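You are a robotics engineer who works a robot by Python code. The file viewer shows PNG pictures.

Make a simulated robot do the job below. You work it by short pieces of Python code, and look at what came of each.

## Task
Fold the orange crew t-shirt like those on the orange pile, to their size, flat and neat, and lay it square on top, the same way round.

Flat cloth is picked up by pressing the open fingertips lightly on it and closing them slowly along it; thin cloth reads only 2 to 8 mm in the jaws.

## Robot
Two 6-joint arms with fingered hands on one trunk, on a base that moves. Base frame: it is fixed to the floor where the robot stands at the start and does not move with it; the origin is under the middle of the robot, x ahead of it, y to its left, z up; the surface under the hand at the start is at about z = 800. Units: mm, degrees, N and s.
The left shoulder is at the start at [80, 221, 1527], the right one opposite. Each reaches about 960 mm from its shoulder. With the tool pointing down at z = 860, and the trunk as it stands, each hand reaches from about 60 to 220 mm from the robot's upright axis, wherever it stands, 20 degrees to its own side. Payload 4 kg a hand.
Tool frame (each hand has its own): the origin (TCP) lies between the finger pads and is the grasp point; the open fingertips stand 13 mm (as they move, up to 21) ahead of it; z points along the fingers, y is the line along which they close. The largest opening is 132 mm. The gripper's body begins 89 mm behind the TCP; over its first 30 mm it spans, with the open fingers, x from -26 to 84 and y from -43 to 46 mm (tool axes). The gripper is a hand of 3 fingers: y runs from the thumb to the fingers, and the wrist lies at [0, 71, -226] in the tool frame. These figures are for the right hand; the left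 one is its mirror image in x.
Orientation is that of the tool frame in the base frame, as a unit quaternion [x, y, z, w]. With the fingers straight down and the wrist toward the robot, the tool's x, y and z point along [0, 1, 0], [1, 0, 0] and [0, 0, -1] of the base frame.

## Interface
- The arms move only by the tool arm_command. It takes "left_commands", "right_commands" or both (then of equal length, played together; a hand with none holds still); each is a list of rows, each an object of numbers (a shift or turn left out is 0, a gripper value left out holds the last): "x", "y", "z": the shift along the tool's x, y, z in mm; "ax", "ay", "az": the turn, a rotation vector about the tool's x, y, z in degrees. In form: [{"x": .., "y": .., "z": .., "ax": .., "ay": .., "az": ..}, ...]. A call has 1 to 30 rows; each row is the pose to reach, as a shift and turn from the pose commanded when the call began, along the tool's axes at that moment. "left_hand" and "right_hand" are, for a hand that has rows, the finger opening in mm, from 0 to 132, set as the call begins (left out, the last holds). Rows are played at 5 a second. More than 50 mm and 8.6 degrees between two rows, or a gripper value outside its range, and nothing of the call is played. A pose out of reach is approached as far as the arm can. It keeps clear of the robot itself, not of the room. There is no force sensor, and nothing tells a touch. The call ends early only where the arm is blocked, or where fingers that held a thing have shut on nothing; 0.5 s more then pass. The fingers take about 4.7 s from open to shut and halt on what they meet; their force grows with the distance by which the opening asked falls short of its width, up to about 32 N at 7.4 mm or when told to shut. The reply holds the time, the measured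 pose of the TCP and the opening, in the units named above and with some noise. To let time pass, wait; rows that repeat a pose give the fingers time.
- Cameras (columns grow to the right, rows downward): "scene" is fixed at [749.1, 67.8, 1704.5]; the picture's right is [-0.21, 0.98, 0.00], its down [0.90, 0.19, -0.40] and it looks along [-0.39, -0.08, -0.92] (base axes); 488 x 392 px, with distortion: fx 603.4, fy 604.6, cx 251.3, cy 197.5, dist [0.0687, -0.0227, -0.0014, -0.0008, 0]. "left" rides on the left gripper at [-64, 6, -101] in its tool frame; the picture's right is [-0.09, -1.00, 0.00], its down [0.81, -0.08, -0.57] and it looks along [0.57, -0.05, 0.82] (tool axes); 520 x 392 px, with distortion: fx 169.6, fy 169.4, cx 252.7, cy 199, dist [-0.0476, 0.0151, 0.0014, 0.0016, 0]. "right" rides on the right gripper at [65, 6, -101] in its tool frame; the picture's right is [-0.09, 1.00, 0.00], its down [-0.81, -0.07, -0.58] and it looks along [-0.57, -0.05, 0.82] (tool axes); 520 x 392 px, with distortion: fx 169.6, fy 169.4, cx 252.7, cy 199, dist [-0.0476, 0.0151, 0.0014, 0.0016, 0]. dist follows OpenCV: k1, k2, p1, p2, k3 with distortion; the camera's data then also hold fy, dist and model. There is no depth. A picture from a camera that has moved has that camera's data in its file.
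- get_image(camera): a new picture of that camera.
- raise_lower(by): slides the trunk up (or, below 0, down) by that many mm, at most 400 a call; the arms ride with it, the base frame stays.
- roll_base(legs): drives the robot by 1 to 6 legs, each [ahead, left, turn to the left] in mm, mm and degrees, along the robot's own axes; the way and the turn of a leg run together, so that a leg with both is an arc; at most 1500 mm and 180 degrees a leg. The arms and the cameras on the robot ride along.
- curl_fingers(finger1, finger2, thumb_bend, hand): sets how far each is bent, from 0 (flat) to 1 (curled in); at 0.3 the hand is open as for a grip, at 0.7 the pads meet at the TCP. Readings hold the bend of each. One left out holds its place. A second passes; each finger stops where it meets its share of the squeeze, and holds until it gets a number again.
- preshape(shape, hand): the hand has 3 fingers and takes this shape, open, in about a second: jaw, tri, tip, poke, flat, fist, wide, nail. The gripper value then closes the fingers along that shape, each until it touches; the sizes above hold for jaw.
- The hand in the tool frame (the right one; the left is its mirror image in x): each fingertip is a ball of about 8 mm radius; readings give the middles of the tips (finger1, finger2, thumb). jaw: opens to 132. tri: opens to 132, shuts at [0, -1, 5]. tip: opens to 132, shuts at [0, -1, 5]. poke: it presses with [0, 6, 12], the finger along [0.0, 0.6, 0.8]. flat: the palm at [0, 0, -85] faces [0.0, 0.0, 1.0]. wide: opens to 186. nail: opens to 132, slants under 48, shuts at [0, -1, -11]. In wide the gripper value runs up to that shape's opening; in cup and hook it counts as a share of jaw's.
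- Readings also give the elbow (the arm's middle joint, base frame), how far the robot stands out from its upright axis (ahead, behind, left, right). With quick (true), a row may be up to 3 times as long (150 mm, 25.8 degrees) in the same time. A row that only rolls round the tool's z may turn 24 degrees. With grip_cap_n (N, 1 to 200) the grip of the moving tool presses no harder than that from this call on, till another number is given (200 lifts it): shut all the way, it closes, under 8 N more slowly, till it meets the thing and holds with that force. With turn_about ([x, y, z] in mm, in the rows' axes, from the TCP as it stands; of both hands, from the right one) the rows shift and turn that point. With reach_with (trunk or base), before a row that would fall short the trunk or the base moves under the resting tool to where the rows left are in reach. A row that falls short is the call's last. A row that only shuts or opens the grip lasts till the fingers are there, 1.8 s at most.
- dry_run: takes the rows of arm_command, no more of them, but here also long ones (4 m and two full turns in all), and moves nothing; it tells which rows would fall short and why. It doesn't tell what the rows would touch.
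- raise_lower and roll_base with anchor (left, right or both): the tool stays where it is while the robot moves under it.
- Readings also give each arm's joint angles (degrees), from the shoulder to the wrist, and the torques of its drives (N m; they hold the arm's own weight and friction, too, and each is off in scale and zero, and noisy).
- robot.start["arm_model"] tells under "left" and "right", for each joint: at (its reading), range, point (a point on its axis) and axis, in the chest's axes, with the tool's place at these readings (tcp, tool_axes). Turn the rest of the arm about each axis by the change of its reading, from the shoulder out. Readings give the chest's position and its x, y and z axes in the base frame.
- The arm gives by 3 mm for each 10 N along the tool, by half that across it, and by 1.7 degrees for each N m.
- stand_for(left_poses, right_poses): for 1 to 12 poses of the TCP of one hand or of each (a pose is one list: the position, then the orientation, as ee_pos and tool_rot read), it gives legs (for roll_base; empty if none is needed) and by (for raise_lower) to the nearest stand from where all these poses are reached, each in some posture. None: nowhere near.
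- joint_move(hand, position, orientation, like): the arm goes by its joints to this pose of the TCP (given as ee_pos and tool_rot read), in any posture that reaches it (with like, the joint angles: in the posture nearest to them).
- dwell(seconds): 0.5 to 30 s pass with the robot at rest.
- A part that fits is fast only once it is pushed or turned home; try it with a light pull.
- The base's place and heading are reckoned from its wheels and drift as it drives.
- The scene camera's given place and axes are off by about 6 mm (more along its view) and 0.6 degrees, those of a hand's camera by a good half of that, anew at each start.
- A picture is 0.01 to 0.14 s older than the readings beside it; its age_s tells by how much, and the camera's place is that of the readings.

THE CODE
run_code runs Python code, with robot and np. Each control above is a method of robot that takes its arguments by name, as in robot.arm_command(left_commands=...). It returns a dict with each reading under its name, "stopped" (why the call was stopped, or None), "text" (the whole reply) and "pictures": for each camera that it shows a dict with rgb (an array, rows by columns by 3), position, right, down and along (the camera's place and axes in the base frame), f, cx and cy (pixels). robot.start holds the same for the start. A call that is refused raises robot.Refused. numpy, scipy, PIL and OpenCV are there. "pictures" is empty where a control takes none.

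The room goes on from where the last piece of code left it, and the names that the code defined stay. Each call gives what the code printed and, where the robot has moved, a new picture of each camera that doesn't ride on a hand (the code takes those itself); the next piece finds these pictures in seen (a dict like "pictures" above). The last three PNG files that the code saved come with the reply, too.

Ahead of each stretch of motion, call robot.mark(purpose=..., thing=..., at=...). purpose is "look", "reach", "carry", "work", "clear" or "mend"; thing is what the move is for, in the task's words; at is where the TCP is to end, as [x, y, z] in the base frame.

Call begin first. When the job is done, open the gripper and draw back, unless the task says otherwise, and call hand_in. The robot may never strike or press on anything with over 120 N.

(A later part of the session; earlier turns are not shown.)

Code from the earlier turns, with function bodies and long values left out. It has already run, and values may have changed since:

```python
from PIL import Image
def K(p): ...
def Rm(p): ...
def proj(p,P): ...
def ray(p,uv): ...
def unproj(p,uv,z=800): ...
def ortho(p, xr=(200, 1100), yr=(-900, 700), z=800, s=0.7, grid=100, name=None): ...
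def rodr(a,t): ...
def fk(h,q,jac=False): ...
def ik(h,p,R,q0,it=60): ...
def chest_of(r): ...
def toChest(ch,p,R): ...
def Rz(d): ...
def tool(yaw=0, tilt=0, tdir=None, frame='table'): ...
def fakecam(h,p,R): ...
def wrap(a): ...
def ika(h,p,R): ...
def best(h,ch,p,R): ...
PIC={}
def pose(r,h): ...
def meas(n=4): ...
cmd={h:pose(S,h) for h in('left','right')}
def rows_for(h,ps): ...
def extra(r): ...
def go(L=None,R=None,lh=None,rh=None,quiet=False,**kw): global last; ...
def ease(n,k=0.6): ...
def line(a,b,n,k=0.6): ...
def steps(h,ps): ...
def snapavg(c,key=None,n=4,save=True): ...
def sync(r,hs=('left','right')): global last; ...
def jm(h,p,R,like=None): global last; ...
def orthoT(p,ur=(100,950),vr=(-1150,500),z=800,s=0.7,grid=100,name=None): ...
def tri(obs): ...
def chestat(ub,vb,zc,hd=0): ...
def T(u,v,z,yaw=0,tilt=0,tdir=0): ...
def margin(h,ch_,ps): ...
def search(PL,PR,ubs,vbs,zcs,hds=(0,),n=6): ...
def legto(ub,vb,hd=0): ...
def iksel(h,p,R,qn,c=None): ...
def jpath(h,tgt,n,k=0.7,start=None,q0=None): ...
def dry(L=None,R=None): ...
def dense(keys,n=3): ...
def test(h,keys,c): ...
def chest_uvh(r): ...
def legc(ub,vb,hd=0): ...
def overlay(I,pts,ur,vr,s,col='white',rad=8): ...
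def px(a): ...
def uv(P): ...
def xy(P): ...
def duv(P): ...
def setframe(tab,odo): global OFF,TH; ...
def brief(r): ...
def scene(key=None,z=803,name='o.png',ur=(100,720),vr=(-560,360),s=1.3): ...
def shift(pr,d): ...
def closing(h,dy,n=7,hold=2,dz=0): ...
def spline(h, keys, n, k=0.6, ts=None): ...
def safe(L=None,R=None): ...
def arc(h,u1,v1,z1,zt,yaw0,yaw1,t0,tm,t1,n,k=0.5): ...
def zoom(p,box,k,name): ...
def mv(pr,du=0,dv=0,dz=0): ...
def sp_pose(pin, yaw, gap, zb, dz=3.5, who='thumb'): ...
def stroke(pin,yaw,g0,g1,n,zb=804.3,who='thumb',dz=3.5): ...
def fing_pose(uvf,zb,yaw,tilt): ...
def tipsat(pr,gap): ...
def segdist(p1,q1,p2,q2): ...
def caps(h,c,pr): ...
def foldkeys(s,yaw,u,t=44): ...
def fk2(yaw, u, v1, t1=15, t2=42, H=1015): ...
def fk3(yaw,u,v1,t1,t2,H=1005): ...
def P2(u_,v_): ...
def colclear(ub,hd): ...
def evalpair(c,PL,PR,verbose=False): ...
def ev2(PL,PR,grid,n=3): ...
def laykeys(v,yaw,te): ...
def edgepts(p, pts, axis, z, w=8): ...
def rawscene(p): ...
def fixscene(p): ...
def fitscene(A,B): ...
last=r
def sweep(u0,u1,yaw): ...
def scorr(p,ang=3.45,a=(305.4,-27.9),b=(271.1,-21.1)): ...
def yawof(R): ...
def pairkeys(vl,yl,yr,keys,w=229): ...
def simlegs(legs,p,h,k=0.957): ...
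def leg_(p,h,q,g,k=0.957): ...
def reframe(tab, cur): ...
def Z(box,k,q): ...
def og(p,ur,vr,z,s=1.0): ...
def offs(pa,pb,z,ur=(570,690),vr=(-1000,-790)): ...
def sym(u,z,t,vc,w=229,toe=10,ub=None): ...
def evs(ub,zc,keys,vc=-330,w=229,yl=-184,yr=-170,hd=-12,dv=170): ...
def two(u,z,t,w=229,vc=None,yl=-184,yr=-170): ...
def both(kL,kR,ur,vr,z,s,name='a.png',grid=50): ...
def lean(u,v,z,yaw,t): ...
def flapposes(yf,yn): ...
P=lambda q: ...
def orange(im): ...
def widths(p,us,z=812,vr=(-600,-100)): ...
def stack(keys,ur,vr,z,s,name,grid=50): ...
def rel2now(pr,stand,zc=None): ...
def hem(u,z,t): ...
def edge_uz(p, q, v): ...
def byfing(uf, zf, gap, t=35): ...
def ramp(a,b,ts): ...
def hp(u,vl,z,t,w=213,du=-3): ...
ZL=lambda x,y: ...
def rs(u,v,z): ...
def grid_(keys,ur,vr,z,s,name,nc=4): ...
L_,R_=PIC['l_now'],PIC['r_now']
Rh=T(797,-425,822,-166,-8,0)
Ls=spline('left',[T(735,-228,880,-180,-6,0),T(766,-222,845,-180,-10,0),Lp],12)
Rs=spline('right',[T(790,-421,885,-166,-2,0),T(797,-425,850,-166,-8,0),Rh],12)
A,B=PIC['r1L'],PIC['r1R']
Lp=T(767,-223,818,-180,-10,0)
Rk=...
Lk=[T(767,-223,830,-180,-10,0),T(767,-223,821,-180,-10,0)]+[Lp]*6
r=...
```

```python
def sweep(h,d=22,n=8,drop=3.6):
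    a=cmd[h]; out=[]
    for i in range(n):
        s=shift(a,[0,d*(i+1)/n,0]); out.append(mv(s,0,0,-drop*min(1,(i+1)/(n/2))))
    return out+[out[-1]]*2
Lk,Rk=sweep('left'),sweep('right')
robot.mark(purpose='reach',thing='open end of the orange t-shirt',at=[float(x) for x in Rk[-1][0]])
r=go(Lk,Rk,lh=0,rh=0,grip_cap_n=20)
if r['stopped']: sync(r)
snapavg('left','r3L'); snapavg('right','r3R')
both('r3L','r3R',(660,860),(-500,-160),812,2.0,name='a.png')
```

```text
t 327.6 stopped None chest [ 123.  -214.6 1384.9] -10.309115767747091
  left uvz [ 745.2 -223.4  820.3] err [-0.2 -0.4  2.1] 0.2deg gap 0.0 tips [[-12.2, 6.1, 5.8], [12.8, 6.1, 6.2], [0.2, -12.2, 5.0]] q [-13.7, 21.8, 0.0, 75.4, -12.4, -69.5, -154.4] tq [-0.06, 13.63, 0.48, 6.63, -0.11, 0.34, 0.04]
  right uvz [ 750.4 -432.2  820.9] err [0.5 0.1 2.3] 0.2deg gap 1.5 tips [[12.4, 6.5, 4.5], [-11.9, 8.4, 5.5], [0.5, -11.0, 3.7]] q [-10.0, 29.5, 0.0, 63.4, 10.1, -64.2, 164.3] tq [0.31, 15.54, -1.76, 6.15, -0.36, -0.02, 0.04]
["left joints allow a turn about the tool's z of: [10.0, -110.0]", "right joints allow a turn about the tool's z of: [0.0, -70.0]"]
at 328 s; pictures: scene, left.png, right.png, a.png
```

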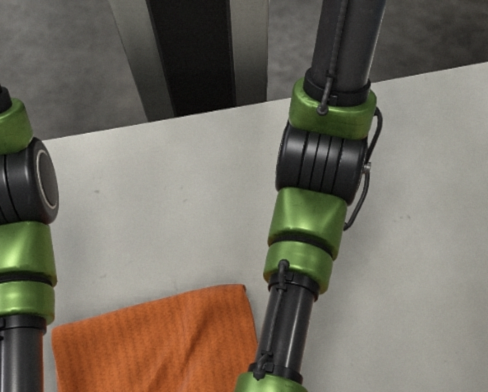

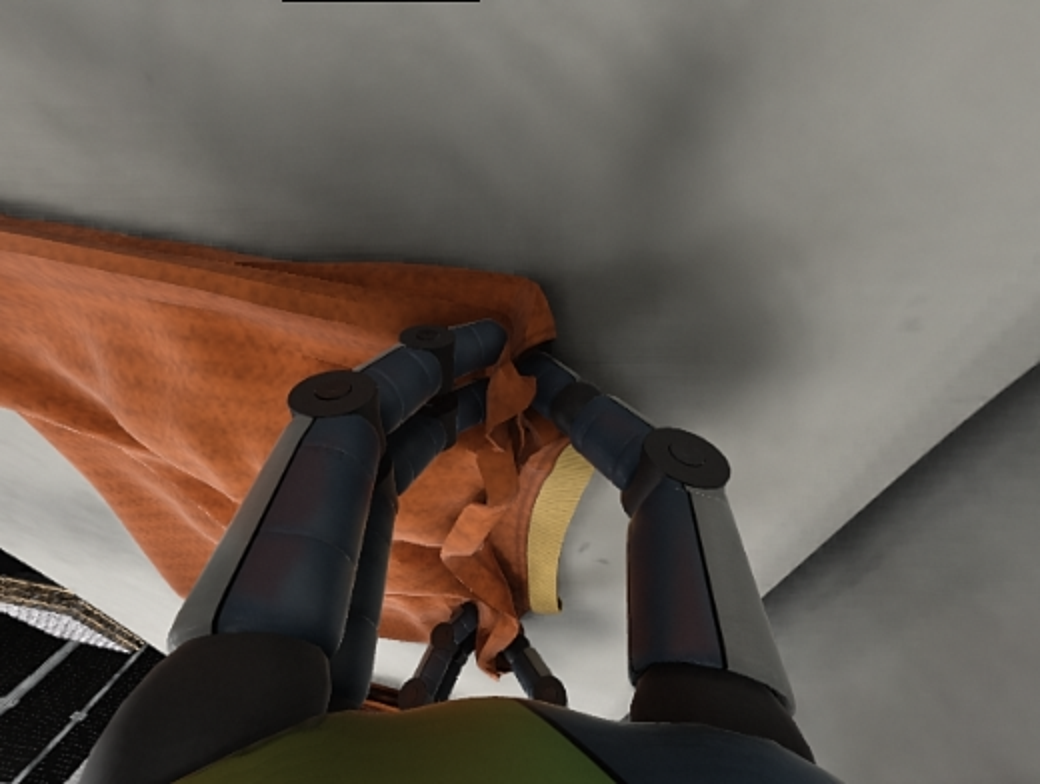

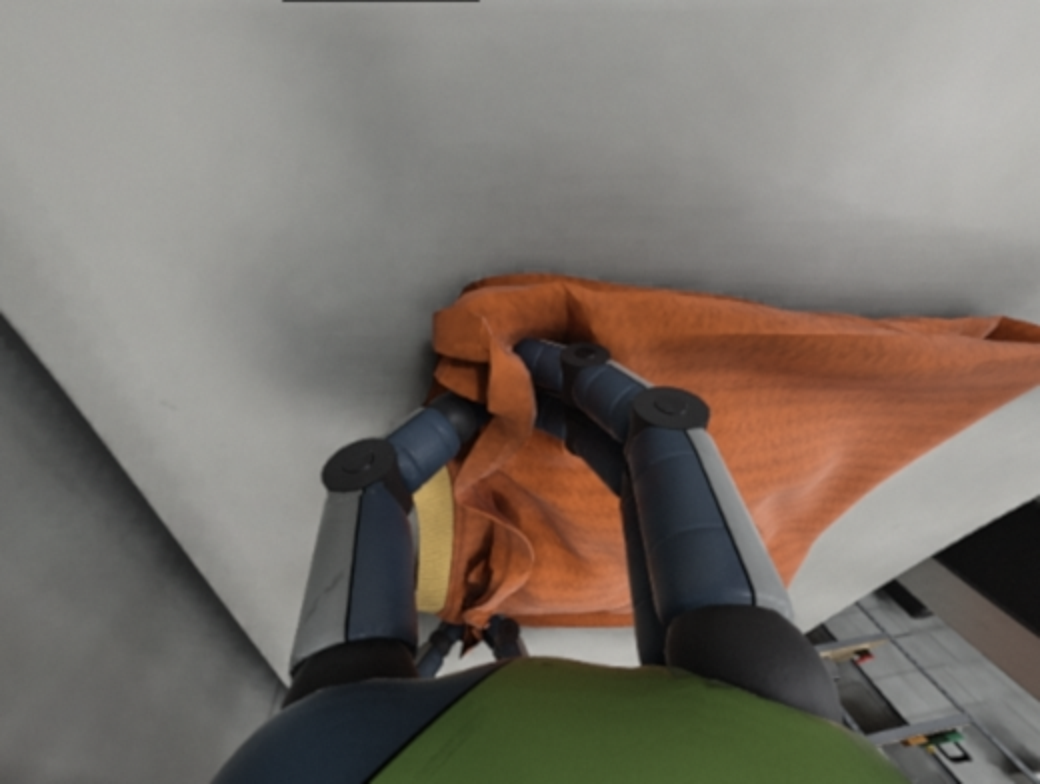

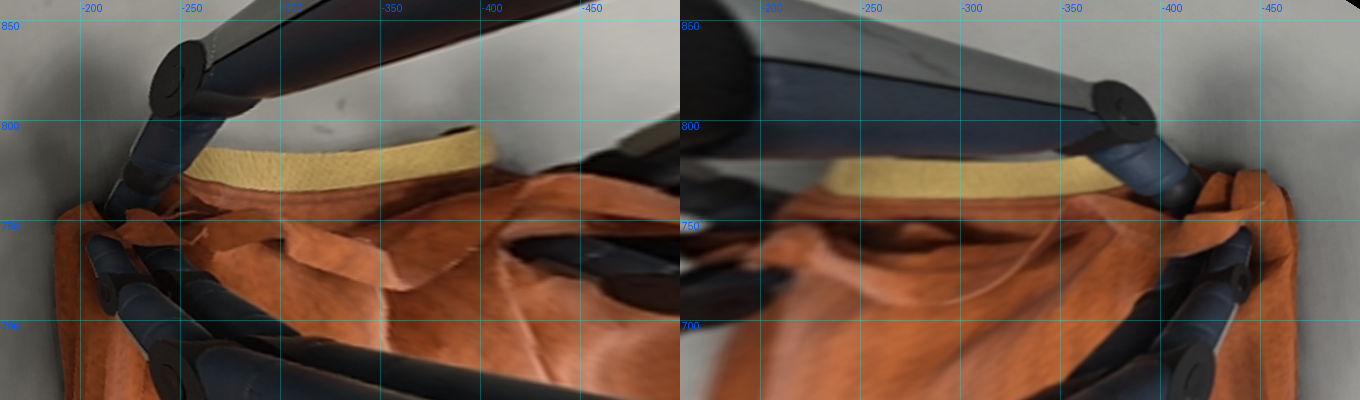

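```python
ch=chest_of(last)
def hp2(u,z,t,vl=-223,w=210,du=4): return T(u,vl,z,-180,t,0),T(u+du,vl-w,z,-166,t,0)
for k in[(745,880,-6),(745,950,0),(750,1005,5),(750,1040,10),(750,1080,15),(750,1020,0)]:
    a,b=hp2(*k); print(k,evalpair(ch,[a],[b]),best('left',ch,*a),best('right',ch,*b))
a,b=hp2(743,885,-6)
Ls=line(cmd['left'],a,7); Rs=line(cmd['right'],b,7)
robot.mark(purpose='carry',thing='folded orange t-shirt',at=[float(x) for x in b[0]])
r=go(Ls,Rs)
if r['stopped']: sync(r)
snapavg('left','r4L'); snapavg('right','r4R')
```

```text
(745, 880, -6) (6.6, 98, 255, 96, 128) (578, 16, [-14, 21, 0, 86, -14, -75, -156]) (613, 7, [-10, 27, 0, 76, 10, -70, 165])
(745, 950, 0) (5.6, 98, 251, 106, 187) (531, 15, [-15, 21, 0, 97, -17, -81, -157]) (565, 6, [-10, 26, 0, 89, 10, -76, 166])
(750, 1005, 5) (5.0, 97, 258, 110, 191) (501, 13, [-16, 22, 0, 104, -19, -84, -159]) (535, 5, [-10, 27, 0, 96, 10, -79, 167])
(750, 1040, 10) (4.9, 97, 256, 112, 191) (477, 12, [-17, 22, 0, 109, -21, -85, -160]) (509, 5, [-10, 26, 0, 102, 10, -79, 167])
(750, 1080, 15) (4.8, 97, 260, 115, 194) (455, 11, [-18, 23, 0, 114, -23, -86, -161]) (485, 5, [-10, 27, 0, 108, 10, -80, 167])
(750, 1020, 0) (4.0, 97, 280, 101, 204) (511, 12, [-15, 26, 0, 102, -16, -90, -160]) (547, 4, [-10, 31, 0, 93, 9, -85, 168])
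t 329.6 stopped None chest [ 124.5 -214.8 1384.8] -10.303590261160013
  left uvz [ 742.8 -223.1  884.7] err [-0.2 -0.1 -0.3] 0.1deg gap 0.0 tips [[-12.2, 6.1, 5.8], [11.9, 5.0, 5.6], [0.1, -12.8, 4.8]] q [-14.6, 20.2, 0.0, 88.3, -13.9, -77.3, -155.7] tq [-0.57, 15.79, 0.07, 8.27, -0.19, 0.37, 0.02]
  right uvz [ 747.  -433.   884.8] err [-0.  -0.  -0.2] 0.4deg gap 1.5 tips [[12.4, 6.5, 4.5], [-12.1, 7.2, 4.5], [0.5, -11.0, 3.7]] q [-9.9, 26.4, 0.0, 78.7, 9.7, -72.4, 165.7] tq [0.2, 18.6, -1.84, 7.87, -0.4, -0.12, 0.07]
["left joints allow a turn about the tool's z of: [10.0, -80.0]", "right joints allow a turn about the tool's z of: [0.0, -120.0]"]
at 330 s; pictures: scene, left.png, right.png
```

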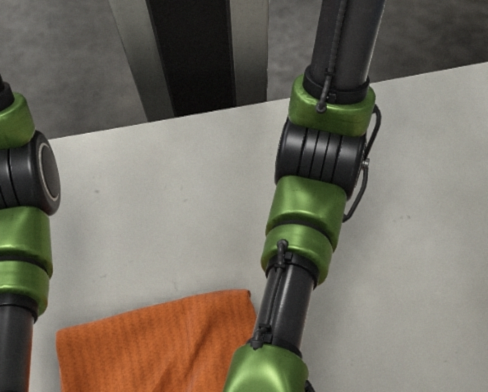

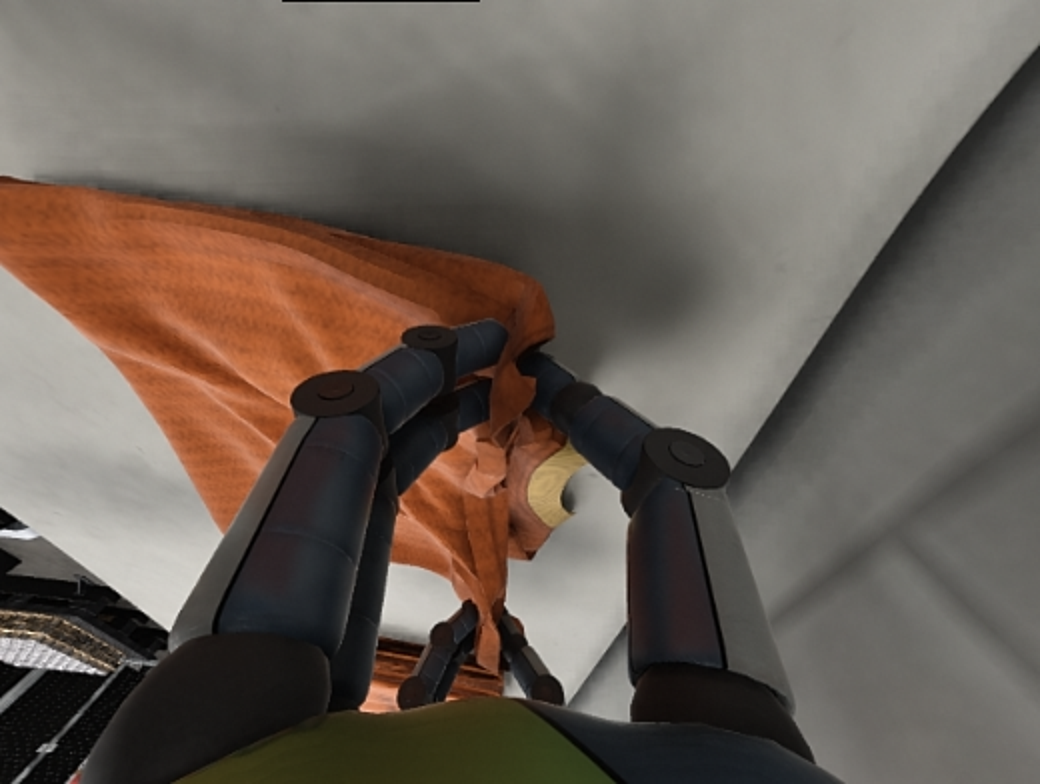

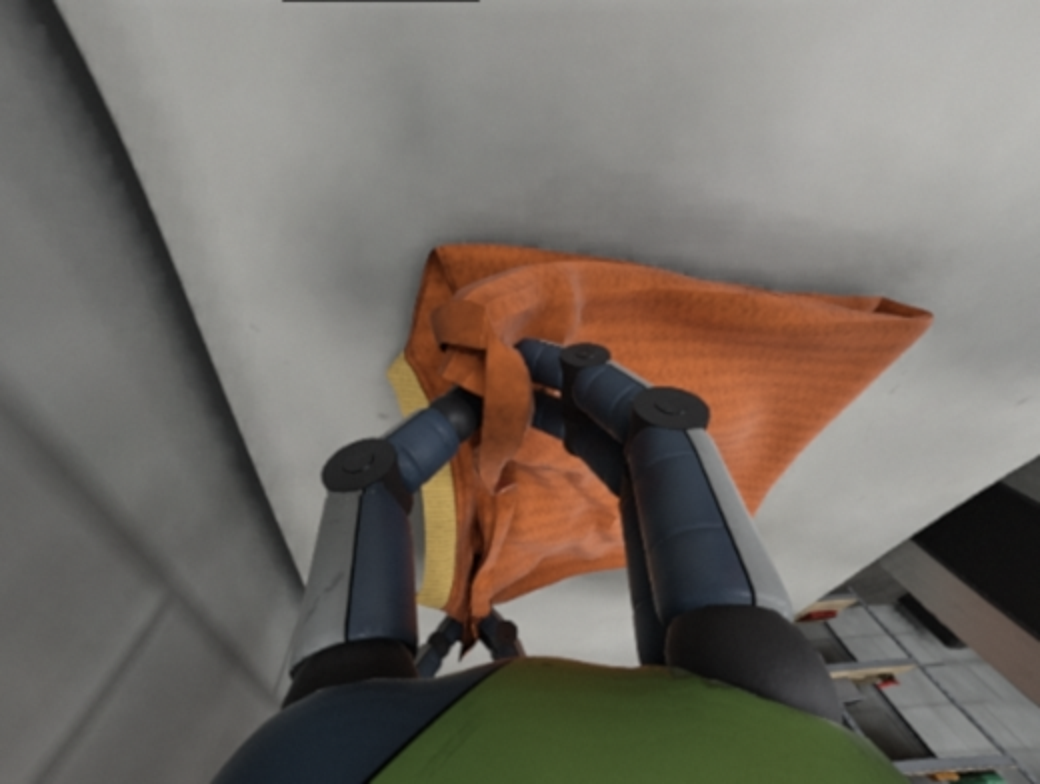

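```python
A,B=PIC['r4L'],PIC['r4R']
both('r4L','r4R',(600,860),(-500,-160),806,2.0,name='a.png')
Image.fromarray(B['rgb']).crop((180,110,320,330)).resize((770,1210),Image.BICUBIC).save('b.png')
Image.fromarray(A['rgb']).crop((210,130,320,350)).resize((605,1210),Image.BICUBIC).save('c.png')
print('Rsh',tri([(B,px((433,248))),(A,px((531,559)))]))
print('collarR tip',tri([(B,px((388,370))),(A,px((574,513)))]))
print('collarR base',tri([(B,px((404,351))),(A,px((556,529)))]))
```

```text
Rsh (array([ 779.3, -458.3,  811. ]), [np.float64(1.8), np.float64(1.8)])
collarR tip (array([ 803.8, -386.2,  807.7]), [np.float64(2.6), np.float64(2.6)])
collarR base (array([ 792.9, -403.1,  813.4]), [np.float64(1.8), np.float64(1.8)])
at 330 s; pictures: a.png, b.png, c.png
```

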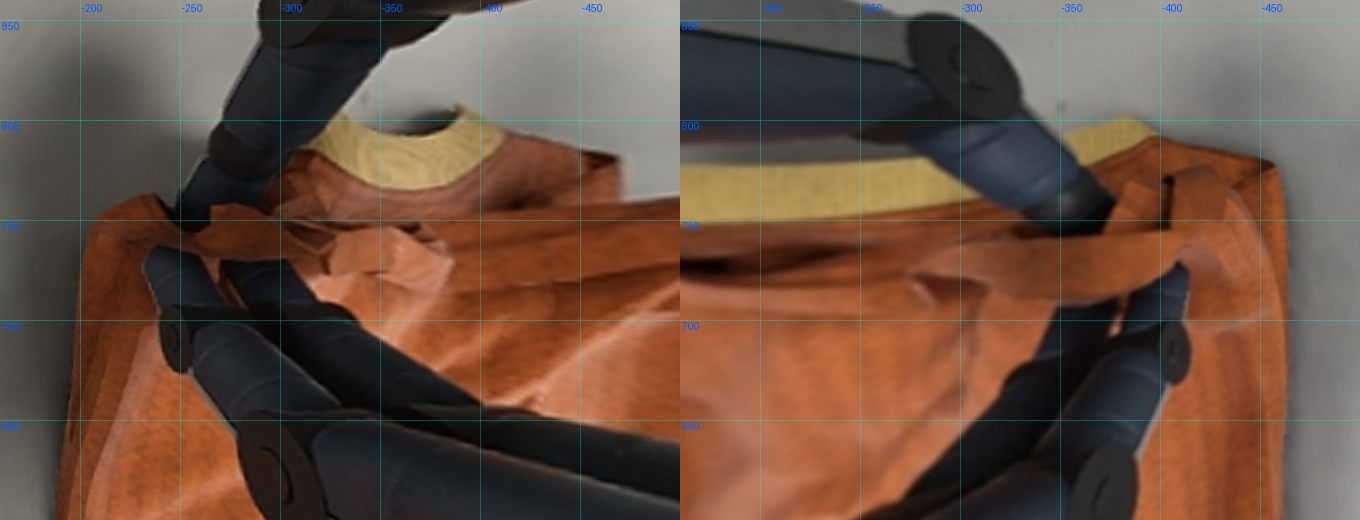

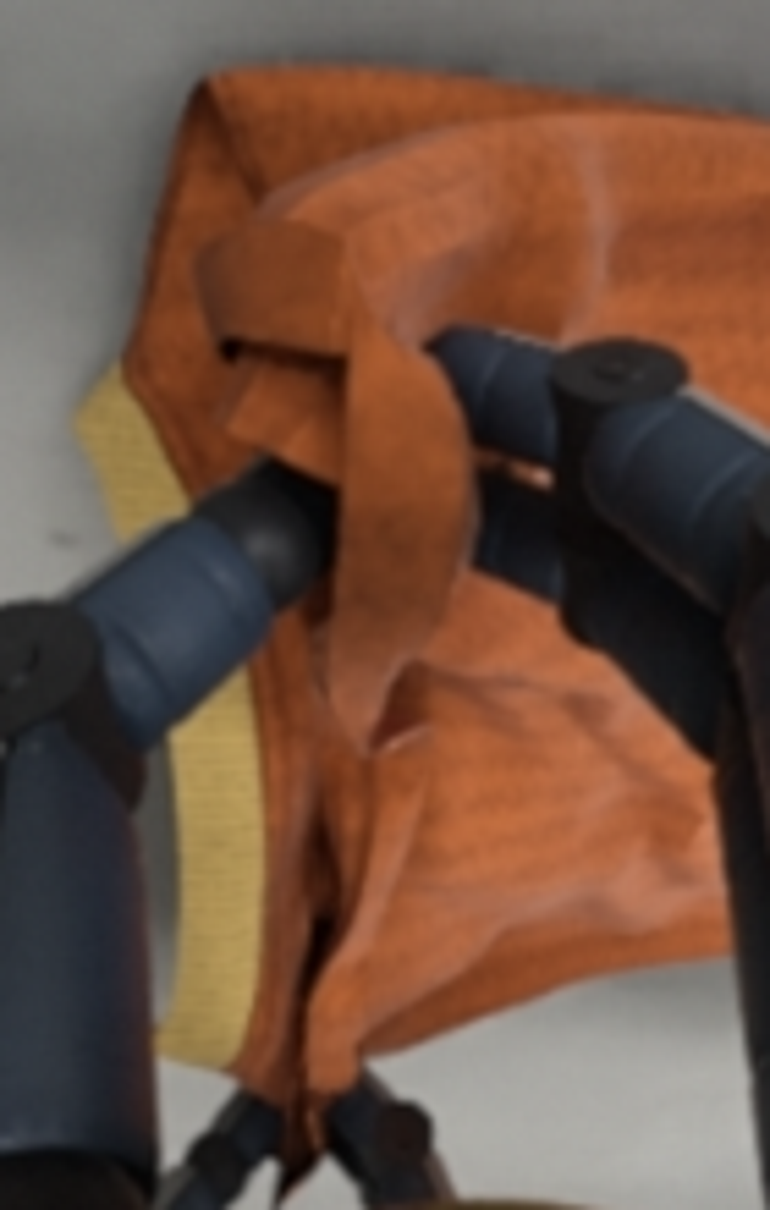

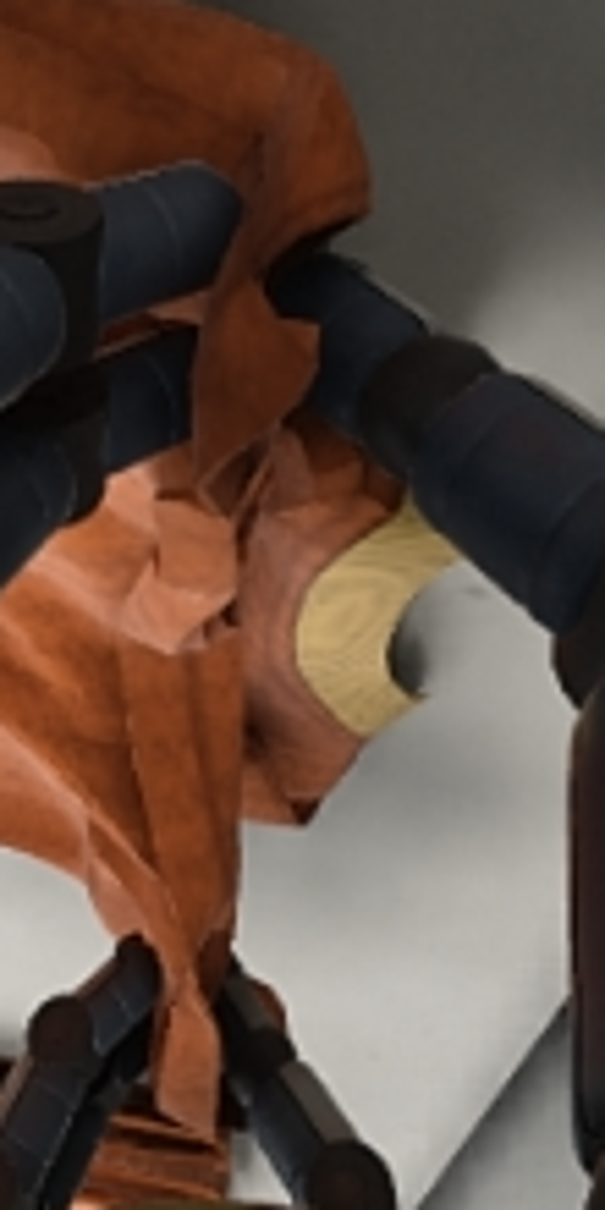

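```python
a=T(746,-226,912,-180,-3,0); b=T(744,-422,838,-166,-16,0)
Ls=line(cmd['left'],a,6); Rs=line(cmd['right'],b,6)
print(evalpair(ch,Ls,Rs), evalpair(ch,[a],[T(770,-418,823,-166,-16,0)]))
robot.mark(purpose='mend',thing='right shoulder of the orange t-shirt',at=[float(x) for x in b[0]])
if safe(Ls,Rs):
    r=go(Ls,Rs)
    if r['stopped']: sync(r)
A=snapavg('left','r5L'); B=snapavg('right','r5R')
Image.fromarray(A['rgb']).crop((210,130,340,350)).resize((715,1210),Image.BICUBIC).save('c.png')
```

```text
(5.5, 95, 253, 83, 83) (6.5, 99, 253, 57, 68)
dry True [(5.8, 0.6), (10.2, 2.1)] 
t 331.6 stopped None chest [ 124.6 -214.9 1384.9] -10.303590261160013
  left uvz [ 745.5 -225.8  912. ] err [-0.5  0.2  0. ] 0.2deg gap 0.0 tips [[-12.2, 6.1, 5.8], [11.9, 5.0, 5.6], [0.1, -12.8, 4.8]] q [-15.5, 20.0, 0.0, 92.7, -15.7, -78.9, -155.9] tq [0.15, 15.65, 0.36, 8.55, -0.24, 0.45, 0.05]
  right uvz [ 743.7 -422.   838.2] err [-0.3 -0.   0.2] 0.2deg gap 1.5 tips [[12.4, 6.5, 4.5], [-11.9, 8.0, 4.9], [0.5, -11.0, 3.7]] q [-11.0, 32.3, 0.0, 61.9, 9.2, -70.9, 166.7] tq [0.46, 19.35, -1.88, 7.63, -0.24, -0.19, 0.05]
["left joints allow a turn about the tool's z of: [10.0, -80.0]", "right joints allow a turn about the tool's z of: [0.0, -70.0]"]
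at 332 s; pictures: scene, left.png, right.png, c.png
```

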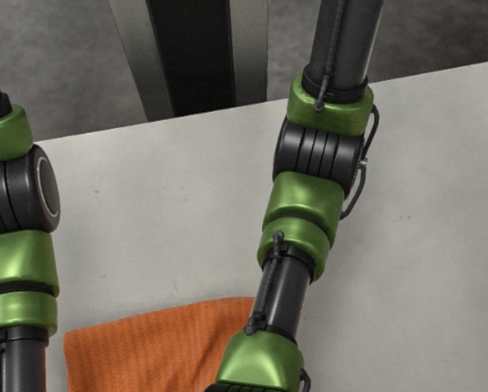

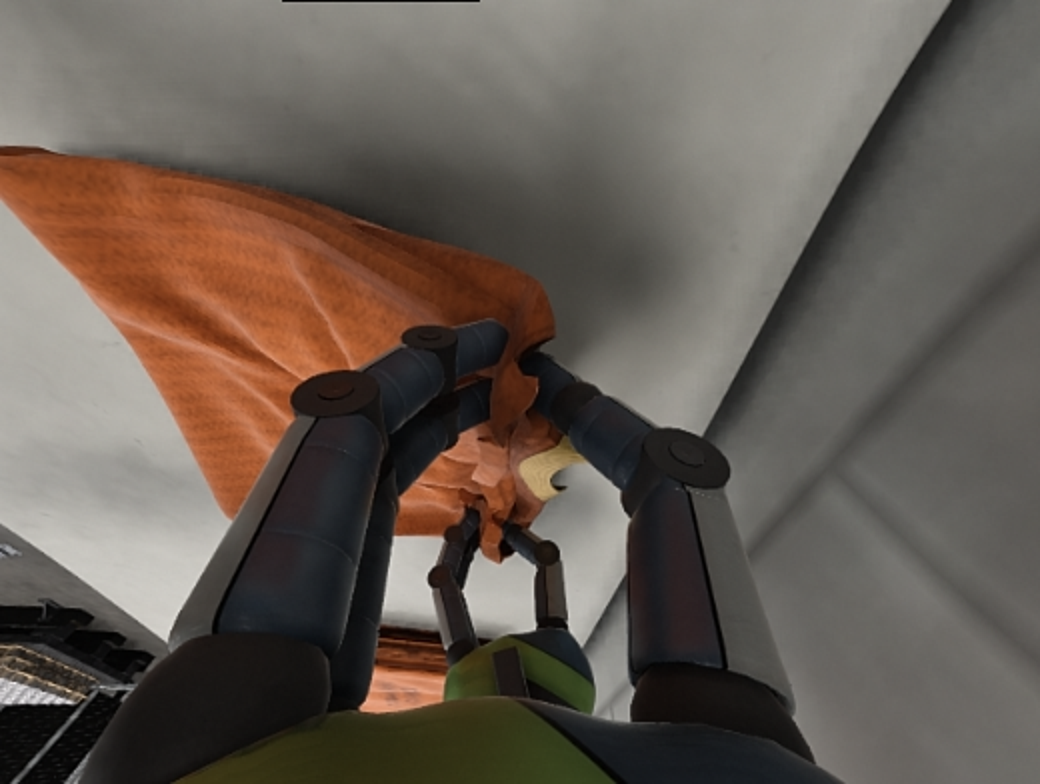

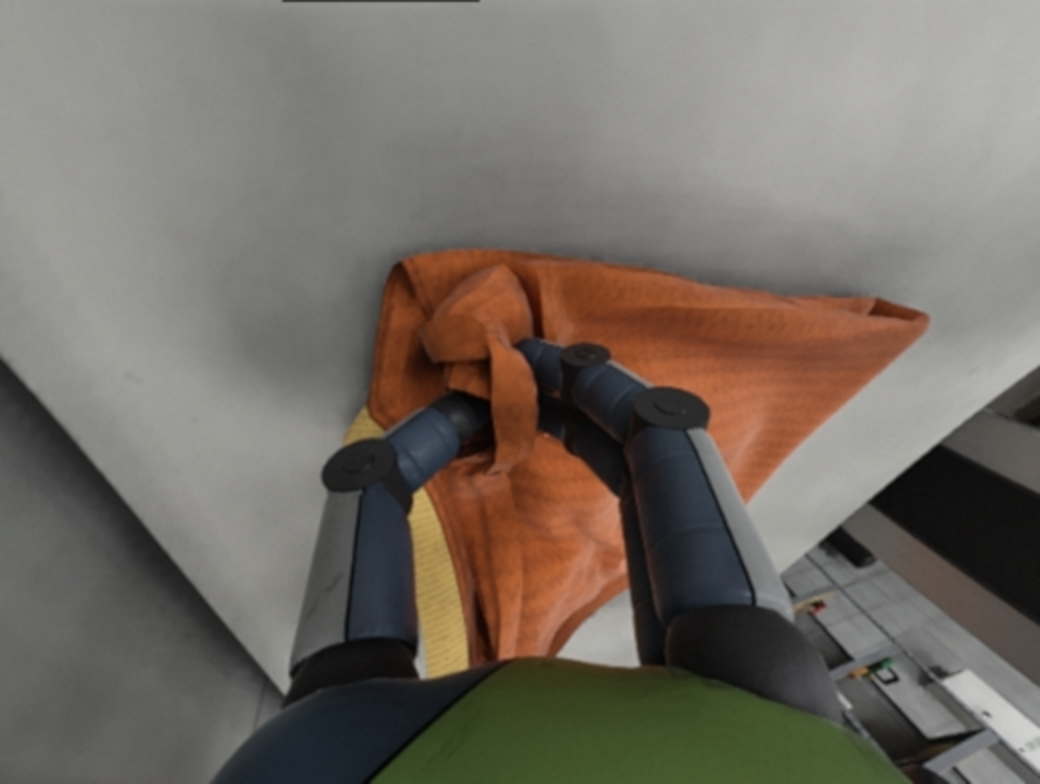

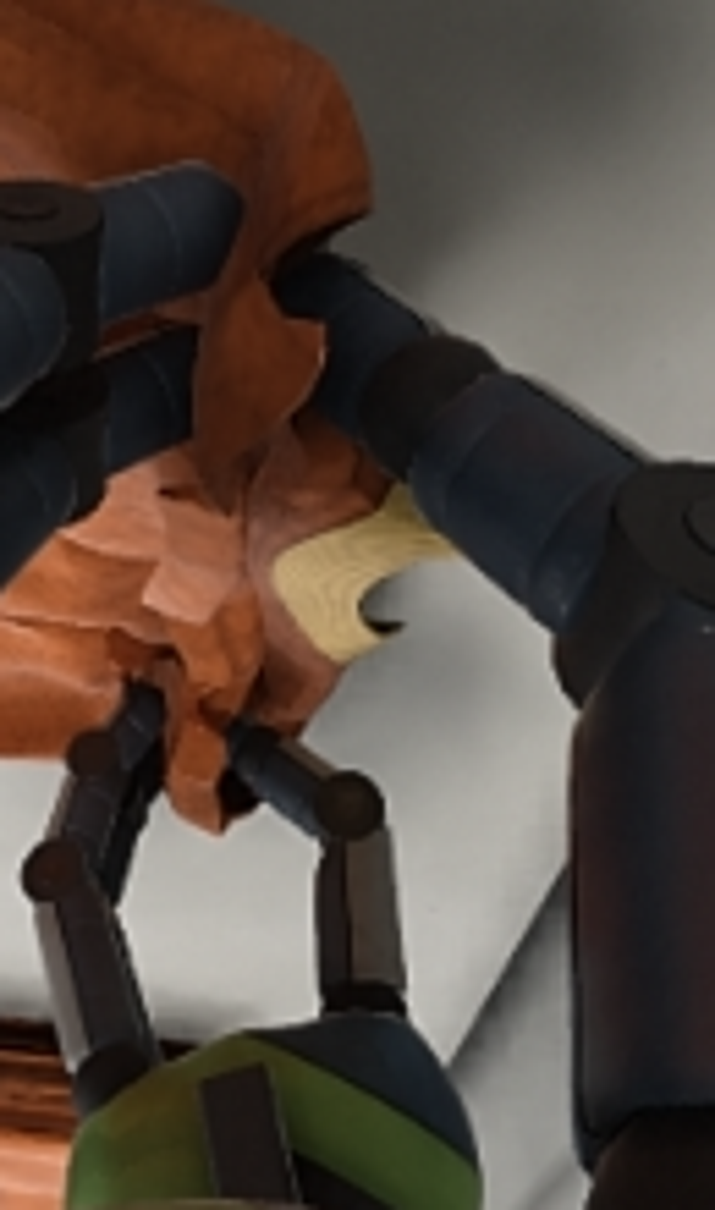

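```python
print(uv(B['position']),uv(A['position']))
print('collarR base',tri([(B,px((366,406))),(A,px((544,501)))]))
for z in(803,810,820): print(z,np.round(uv(unproj(B,px([(398,262),(384,290),(372,370),(366,406)]),z))[:,:2]).tolist())
both('r5L','r5R',(600,860),(-500,-260),808,2.5,name='a.png')
print(tipsat(cmd['right'],1.5))
```

```text
[ 780.  -485.4  932. ] [ 745.1 -160.9 1013.3]
collarR base (array([ 791.5, -399.7,  818.6]), [np.float64(0.4), np.float64(0.4)])
803 [[778.0, -451.0], [783.0, -441.0], [790.0, -407.0], [794.0, -388.0]]
810 [[778.0, -453.0], [783.0, -443.0], [789.0, -411.0], [793.0, -393.0]]
820 [[778.0, -456.0], [783.0, -447.0], [788.0, -417.0], [792.0, -401.0]]
[[ 736.8 -435.9  834.9]
 [ 731.2 -412.6  836.5]
 [ 752.  -419.6  831.5]]
at 332 s; pictures: a.png
```

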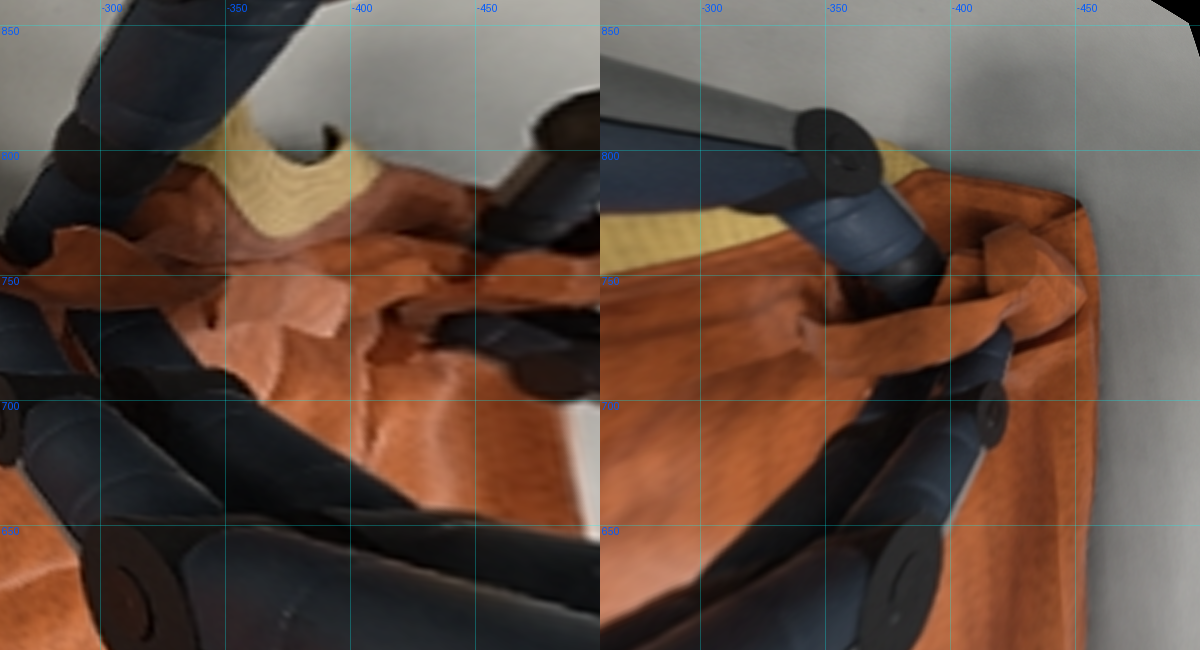

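```python
Rk=[T(755,-420,840,-166,-16,0),T(766,-420,840,-166,-16,0),T(772,-423,837,-166,-16,0),T(773,-425,830,-166,-16,0),T(773,-425,825,-166,-16,0),T(773,-425,823.5,-166,-16,0)]
print(tipsat(Rk[-1],56))
robot.mark(purpose='mend',thing='right shoulder of the orange t-shirt',at=[float(x) for x in Rk[-1][0]])
if safe(None,Rk):
    r=go(None,Rk,rh=56)
    if r['stopped']: sync(r)
A=snapavg('left','r6L',save=False); B=snapavg('right','r6R')
Image.fromarray(A['rgb']).crop((210,170,340,330)).resize((975,1200),Image.BICUBIC).save('c.png')
Image.fromarray(B['rgb']).crop((180,110,330,270)).resize((1050,1120),Image.BICUBIC).save('b.png')
```

```text
[[ 740.4 -445.5  827.7]
 [ 734.8 -422.2  829.3]
 [ 806.4 -416.   809.8]]
dry True [(11.4, 0.0)] 
t 333.8 stopped None chest [ 124.6 -214.8 1384.9] -10.303590261160013
  left uvz [ 745.5 -225.6  912. ] err [-0.5  0.4  0. ] 0.2deg gap 0.0 tips [[-12.2, 6.1, 5.8], [11.9, 5.0, 5.6], [0.1, -12.8, 4.8]] q [-15.5, 20.0, 0.0, 92.8, -15.7, -78.9, -155.9] tq [-0.26, 15.34, 0.32, 7.9, -0.24, 0.59, 0.11]
  right uvz [ 774.1 -425.   824.7] err [1.1 0.  1.2] 0.3deg gap 55.5 tips [[11.8, 36.0, 5.4], [-11.9, 36.7, 6.6], [0.5, -36.8, 3.9]] q [-10.7, 39.4, 0.0, 47.5, 9.9, -63.6, 165.0] tq [0.47, 19.68, -2.06, 6.9, -0.33, -0.21, 0.03]
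["right joints allow a turn about the tool's z of: [0.0, -40.0]"]
at 334 s; pictures: scene, right.png, c.png, b.png
```

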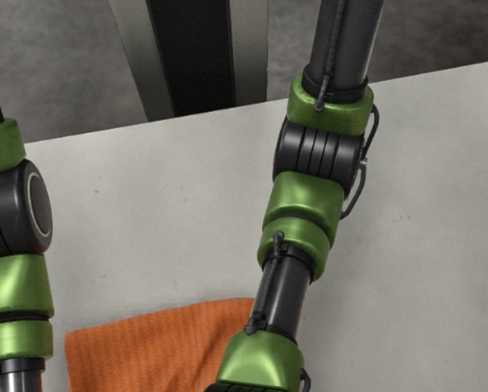

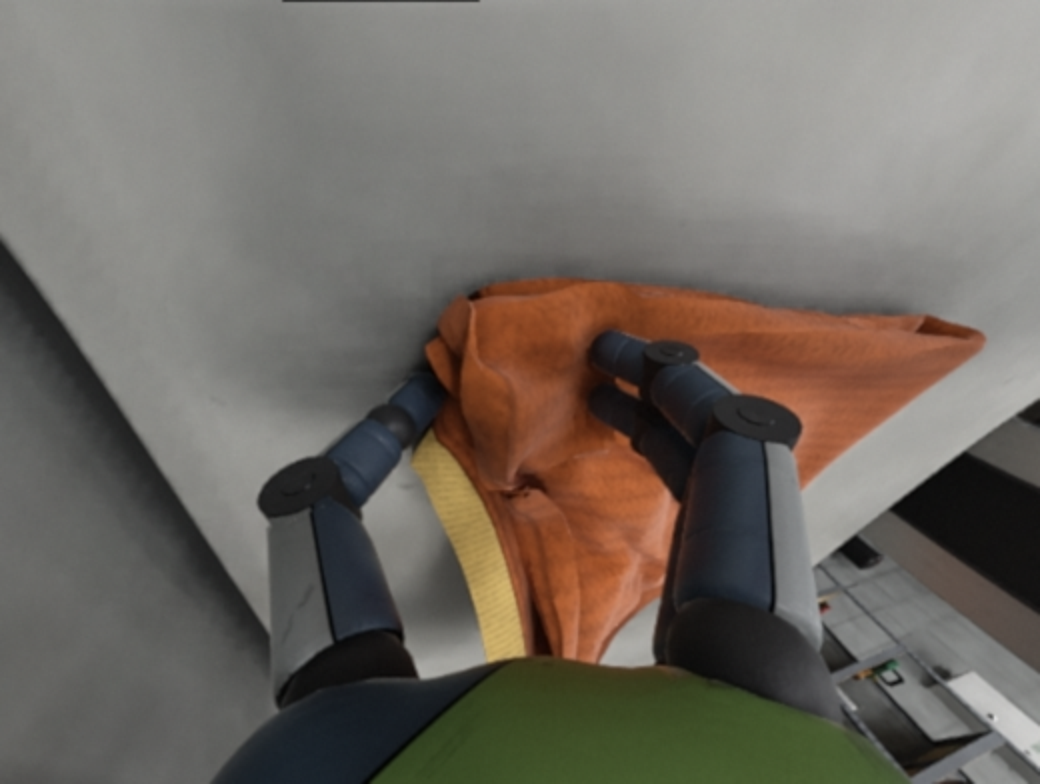

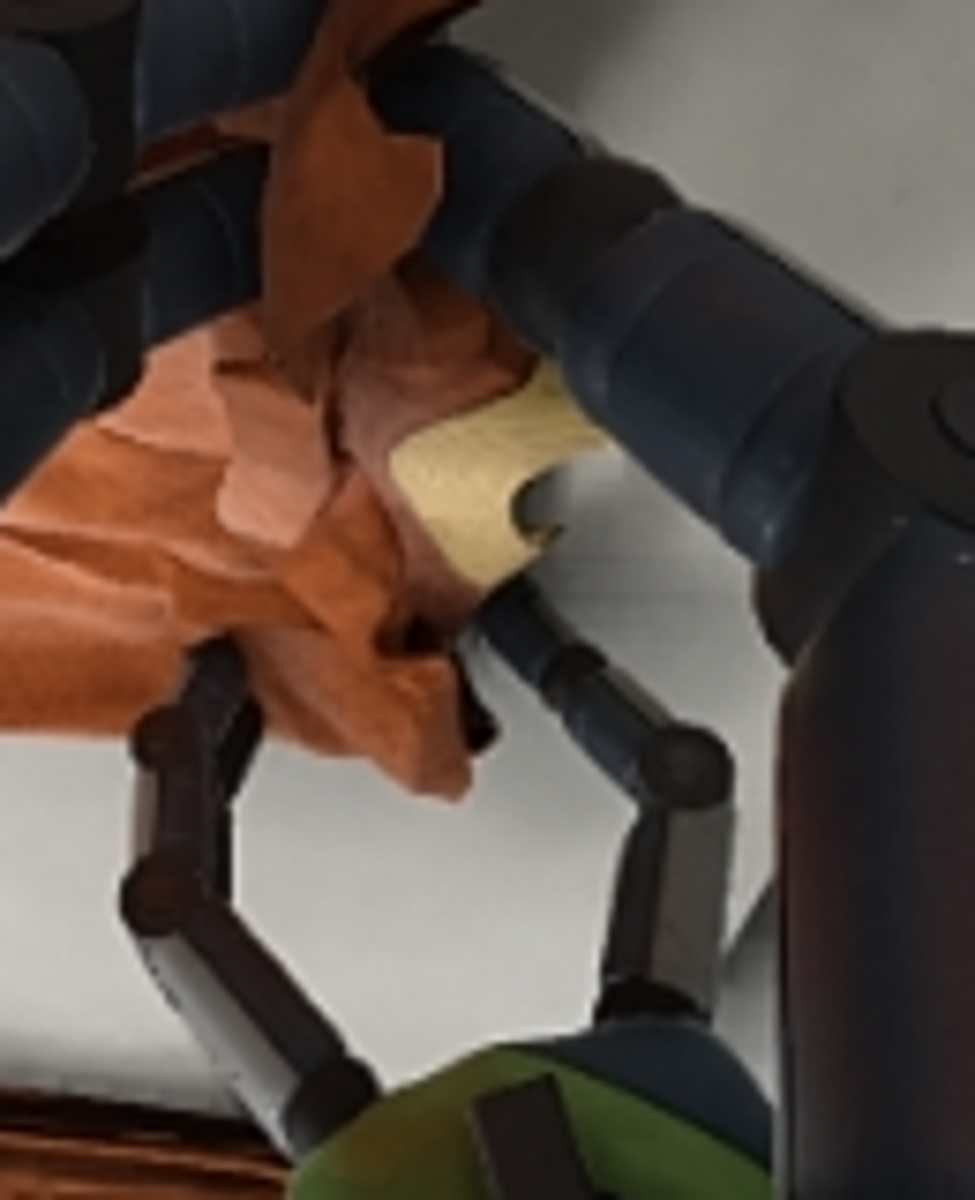

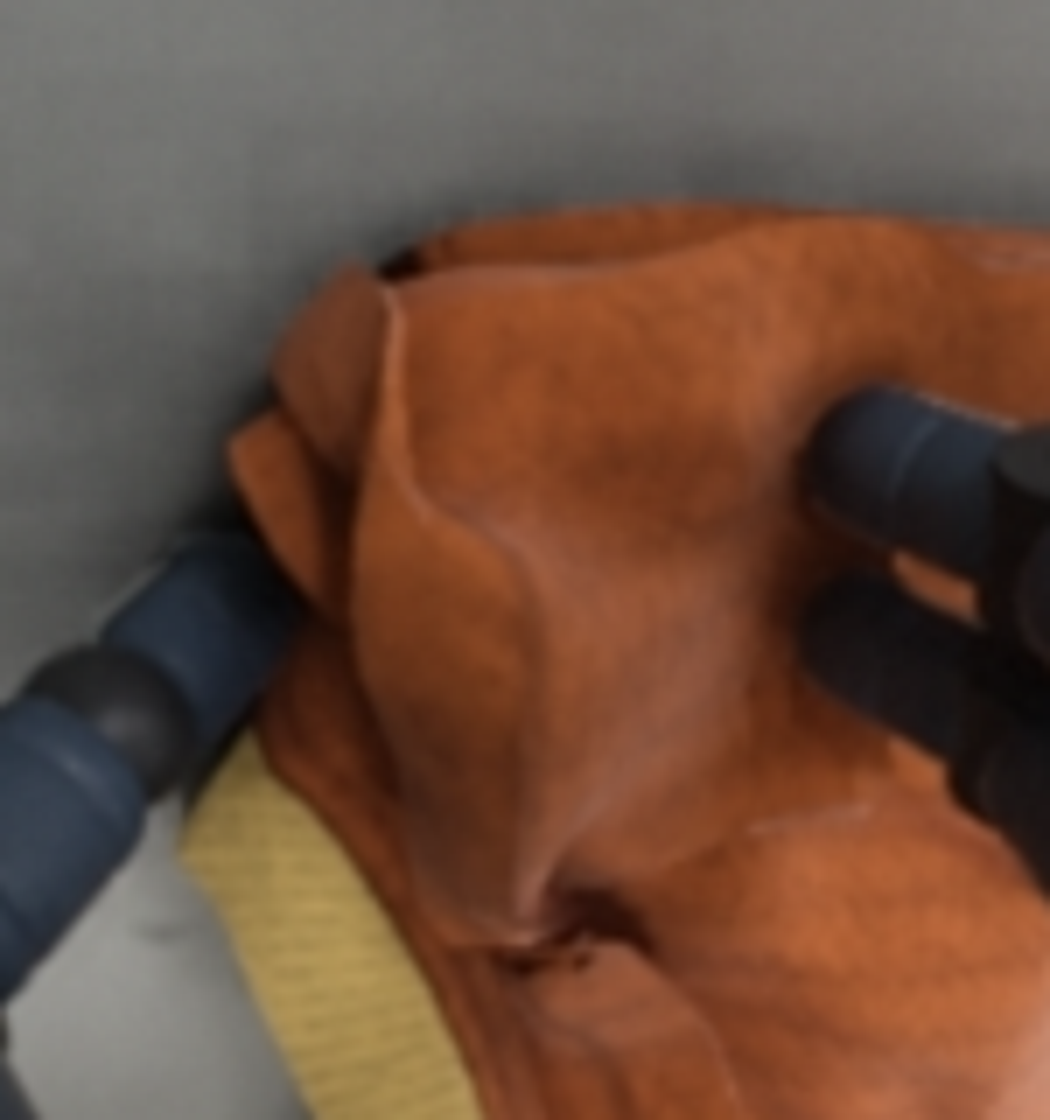

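```python
a=cmd['right']; n=10
Rk=[mv(shift(a,[0,27*(i+1)/n,0]),0,0,-14.2*(i+1)/n) for i in range(n)]; Rk+= [Rk[-1]]
print(uv(Rk[-1][0]))
robot.mark(purpose='mend',thing='right shoulder of the orange t-shirt',at=[float(x) for x in Rk[-1][0]])
r=go(None,Rk,rh=0,grip_cap_n=20)
if r['stopped']: sync(r)
A=snapavg('left','r7L',save=False); B=snapavg('right','r7R')
Image.fromarray(A['rgb']).crop((210,170,340,330)).resize((975,1200),Image.BICUBIC).save('c.png')
```

```text
[ 747.8 -431.5  816.5]
t 336.7 stopped None chest [ 123.7 -214.6 1384.9] -10.303590261160013
  left uvz [ 745.9 -225.7  912.2] err [-0.1  0.3  0.2] 0.2deg gap 0.0 tips [[-12.2, 6.1, 5.8], [11.9, 5.0, 5.6], [0.1, -12.8, 4.8]] q [-15.5, 20.1, 0.0, 92.5, -15.7, -78.8, -155.9] tq [-0.32, 16.19, 0.2, 8.18, -0.35, 0.51, 0.05]
  right uvz [ 749.1 -431.5  820.7] err [1.3 0.  4.2] 0.3deg gap 9.1 tips [[11.9, 7.6, 3.4], [-11.4, 5.8, 4.6], [0.7, -17.3, 3.2]] q [-10.0, 33.8, 0.0, 56.5, 9.8, -67.1, 165.0] tq [0.55, 13.99, -1.83, 5.23, -0.34, -0.26, 0.0]
["right joints allow a turn about the tool's z of: [0.0, -60.0]"]
at 337 s; pictures: scene, right.png, c.png
```

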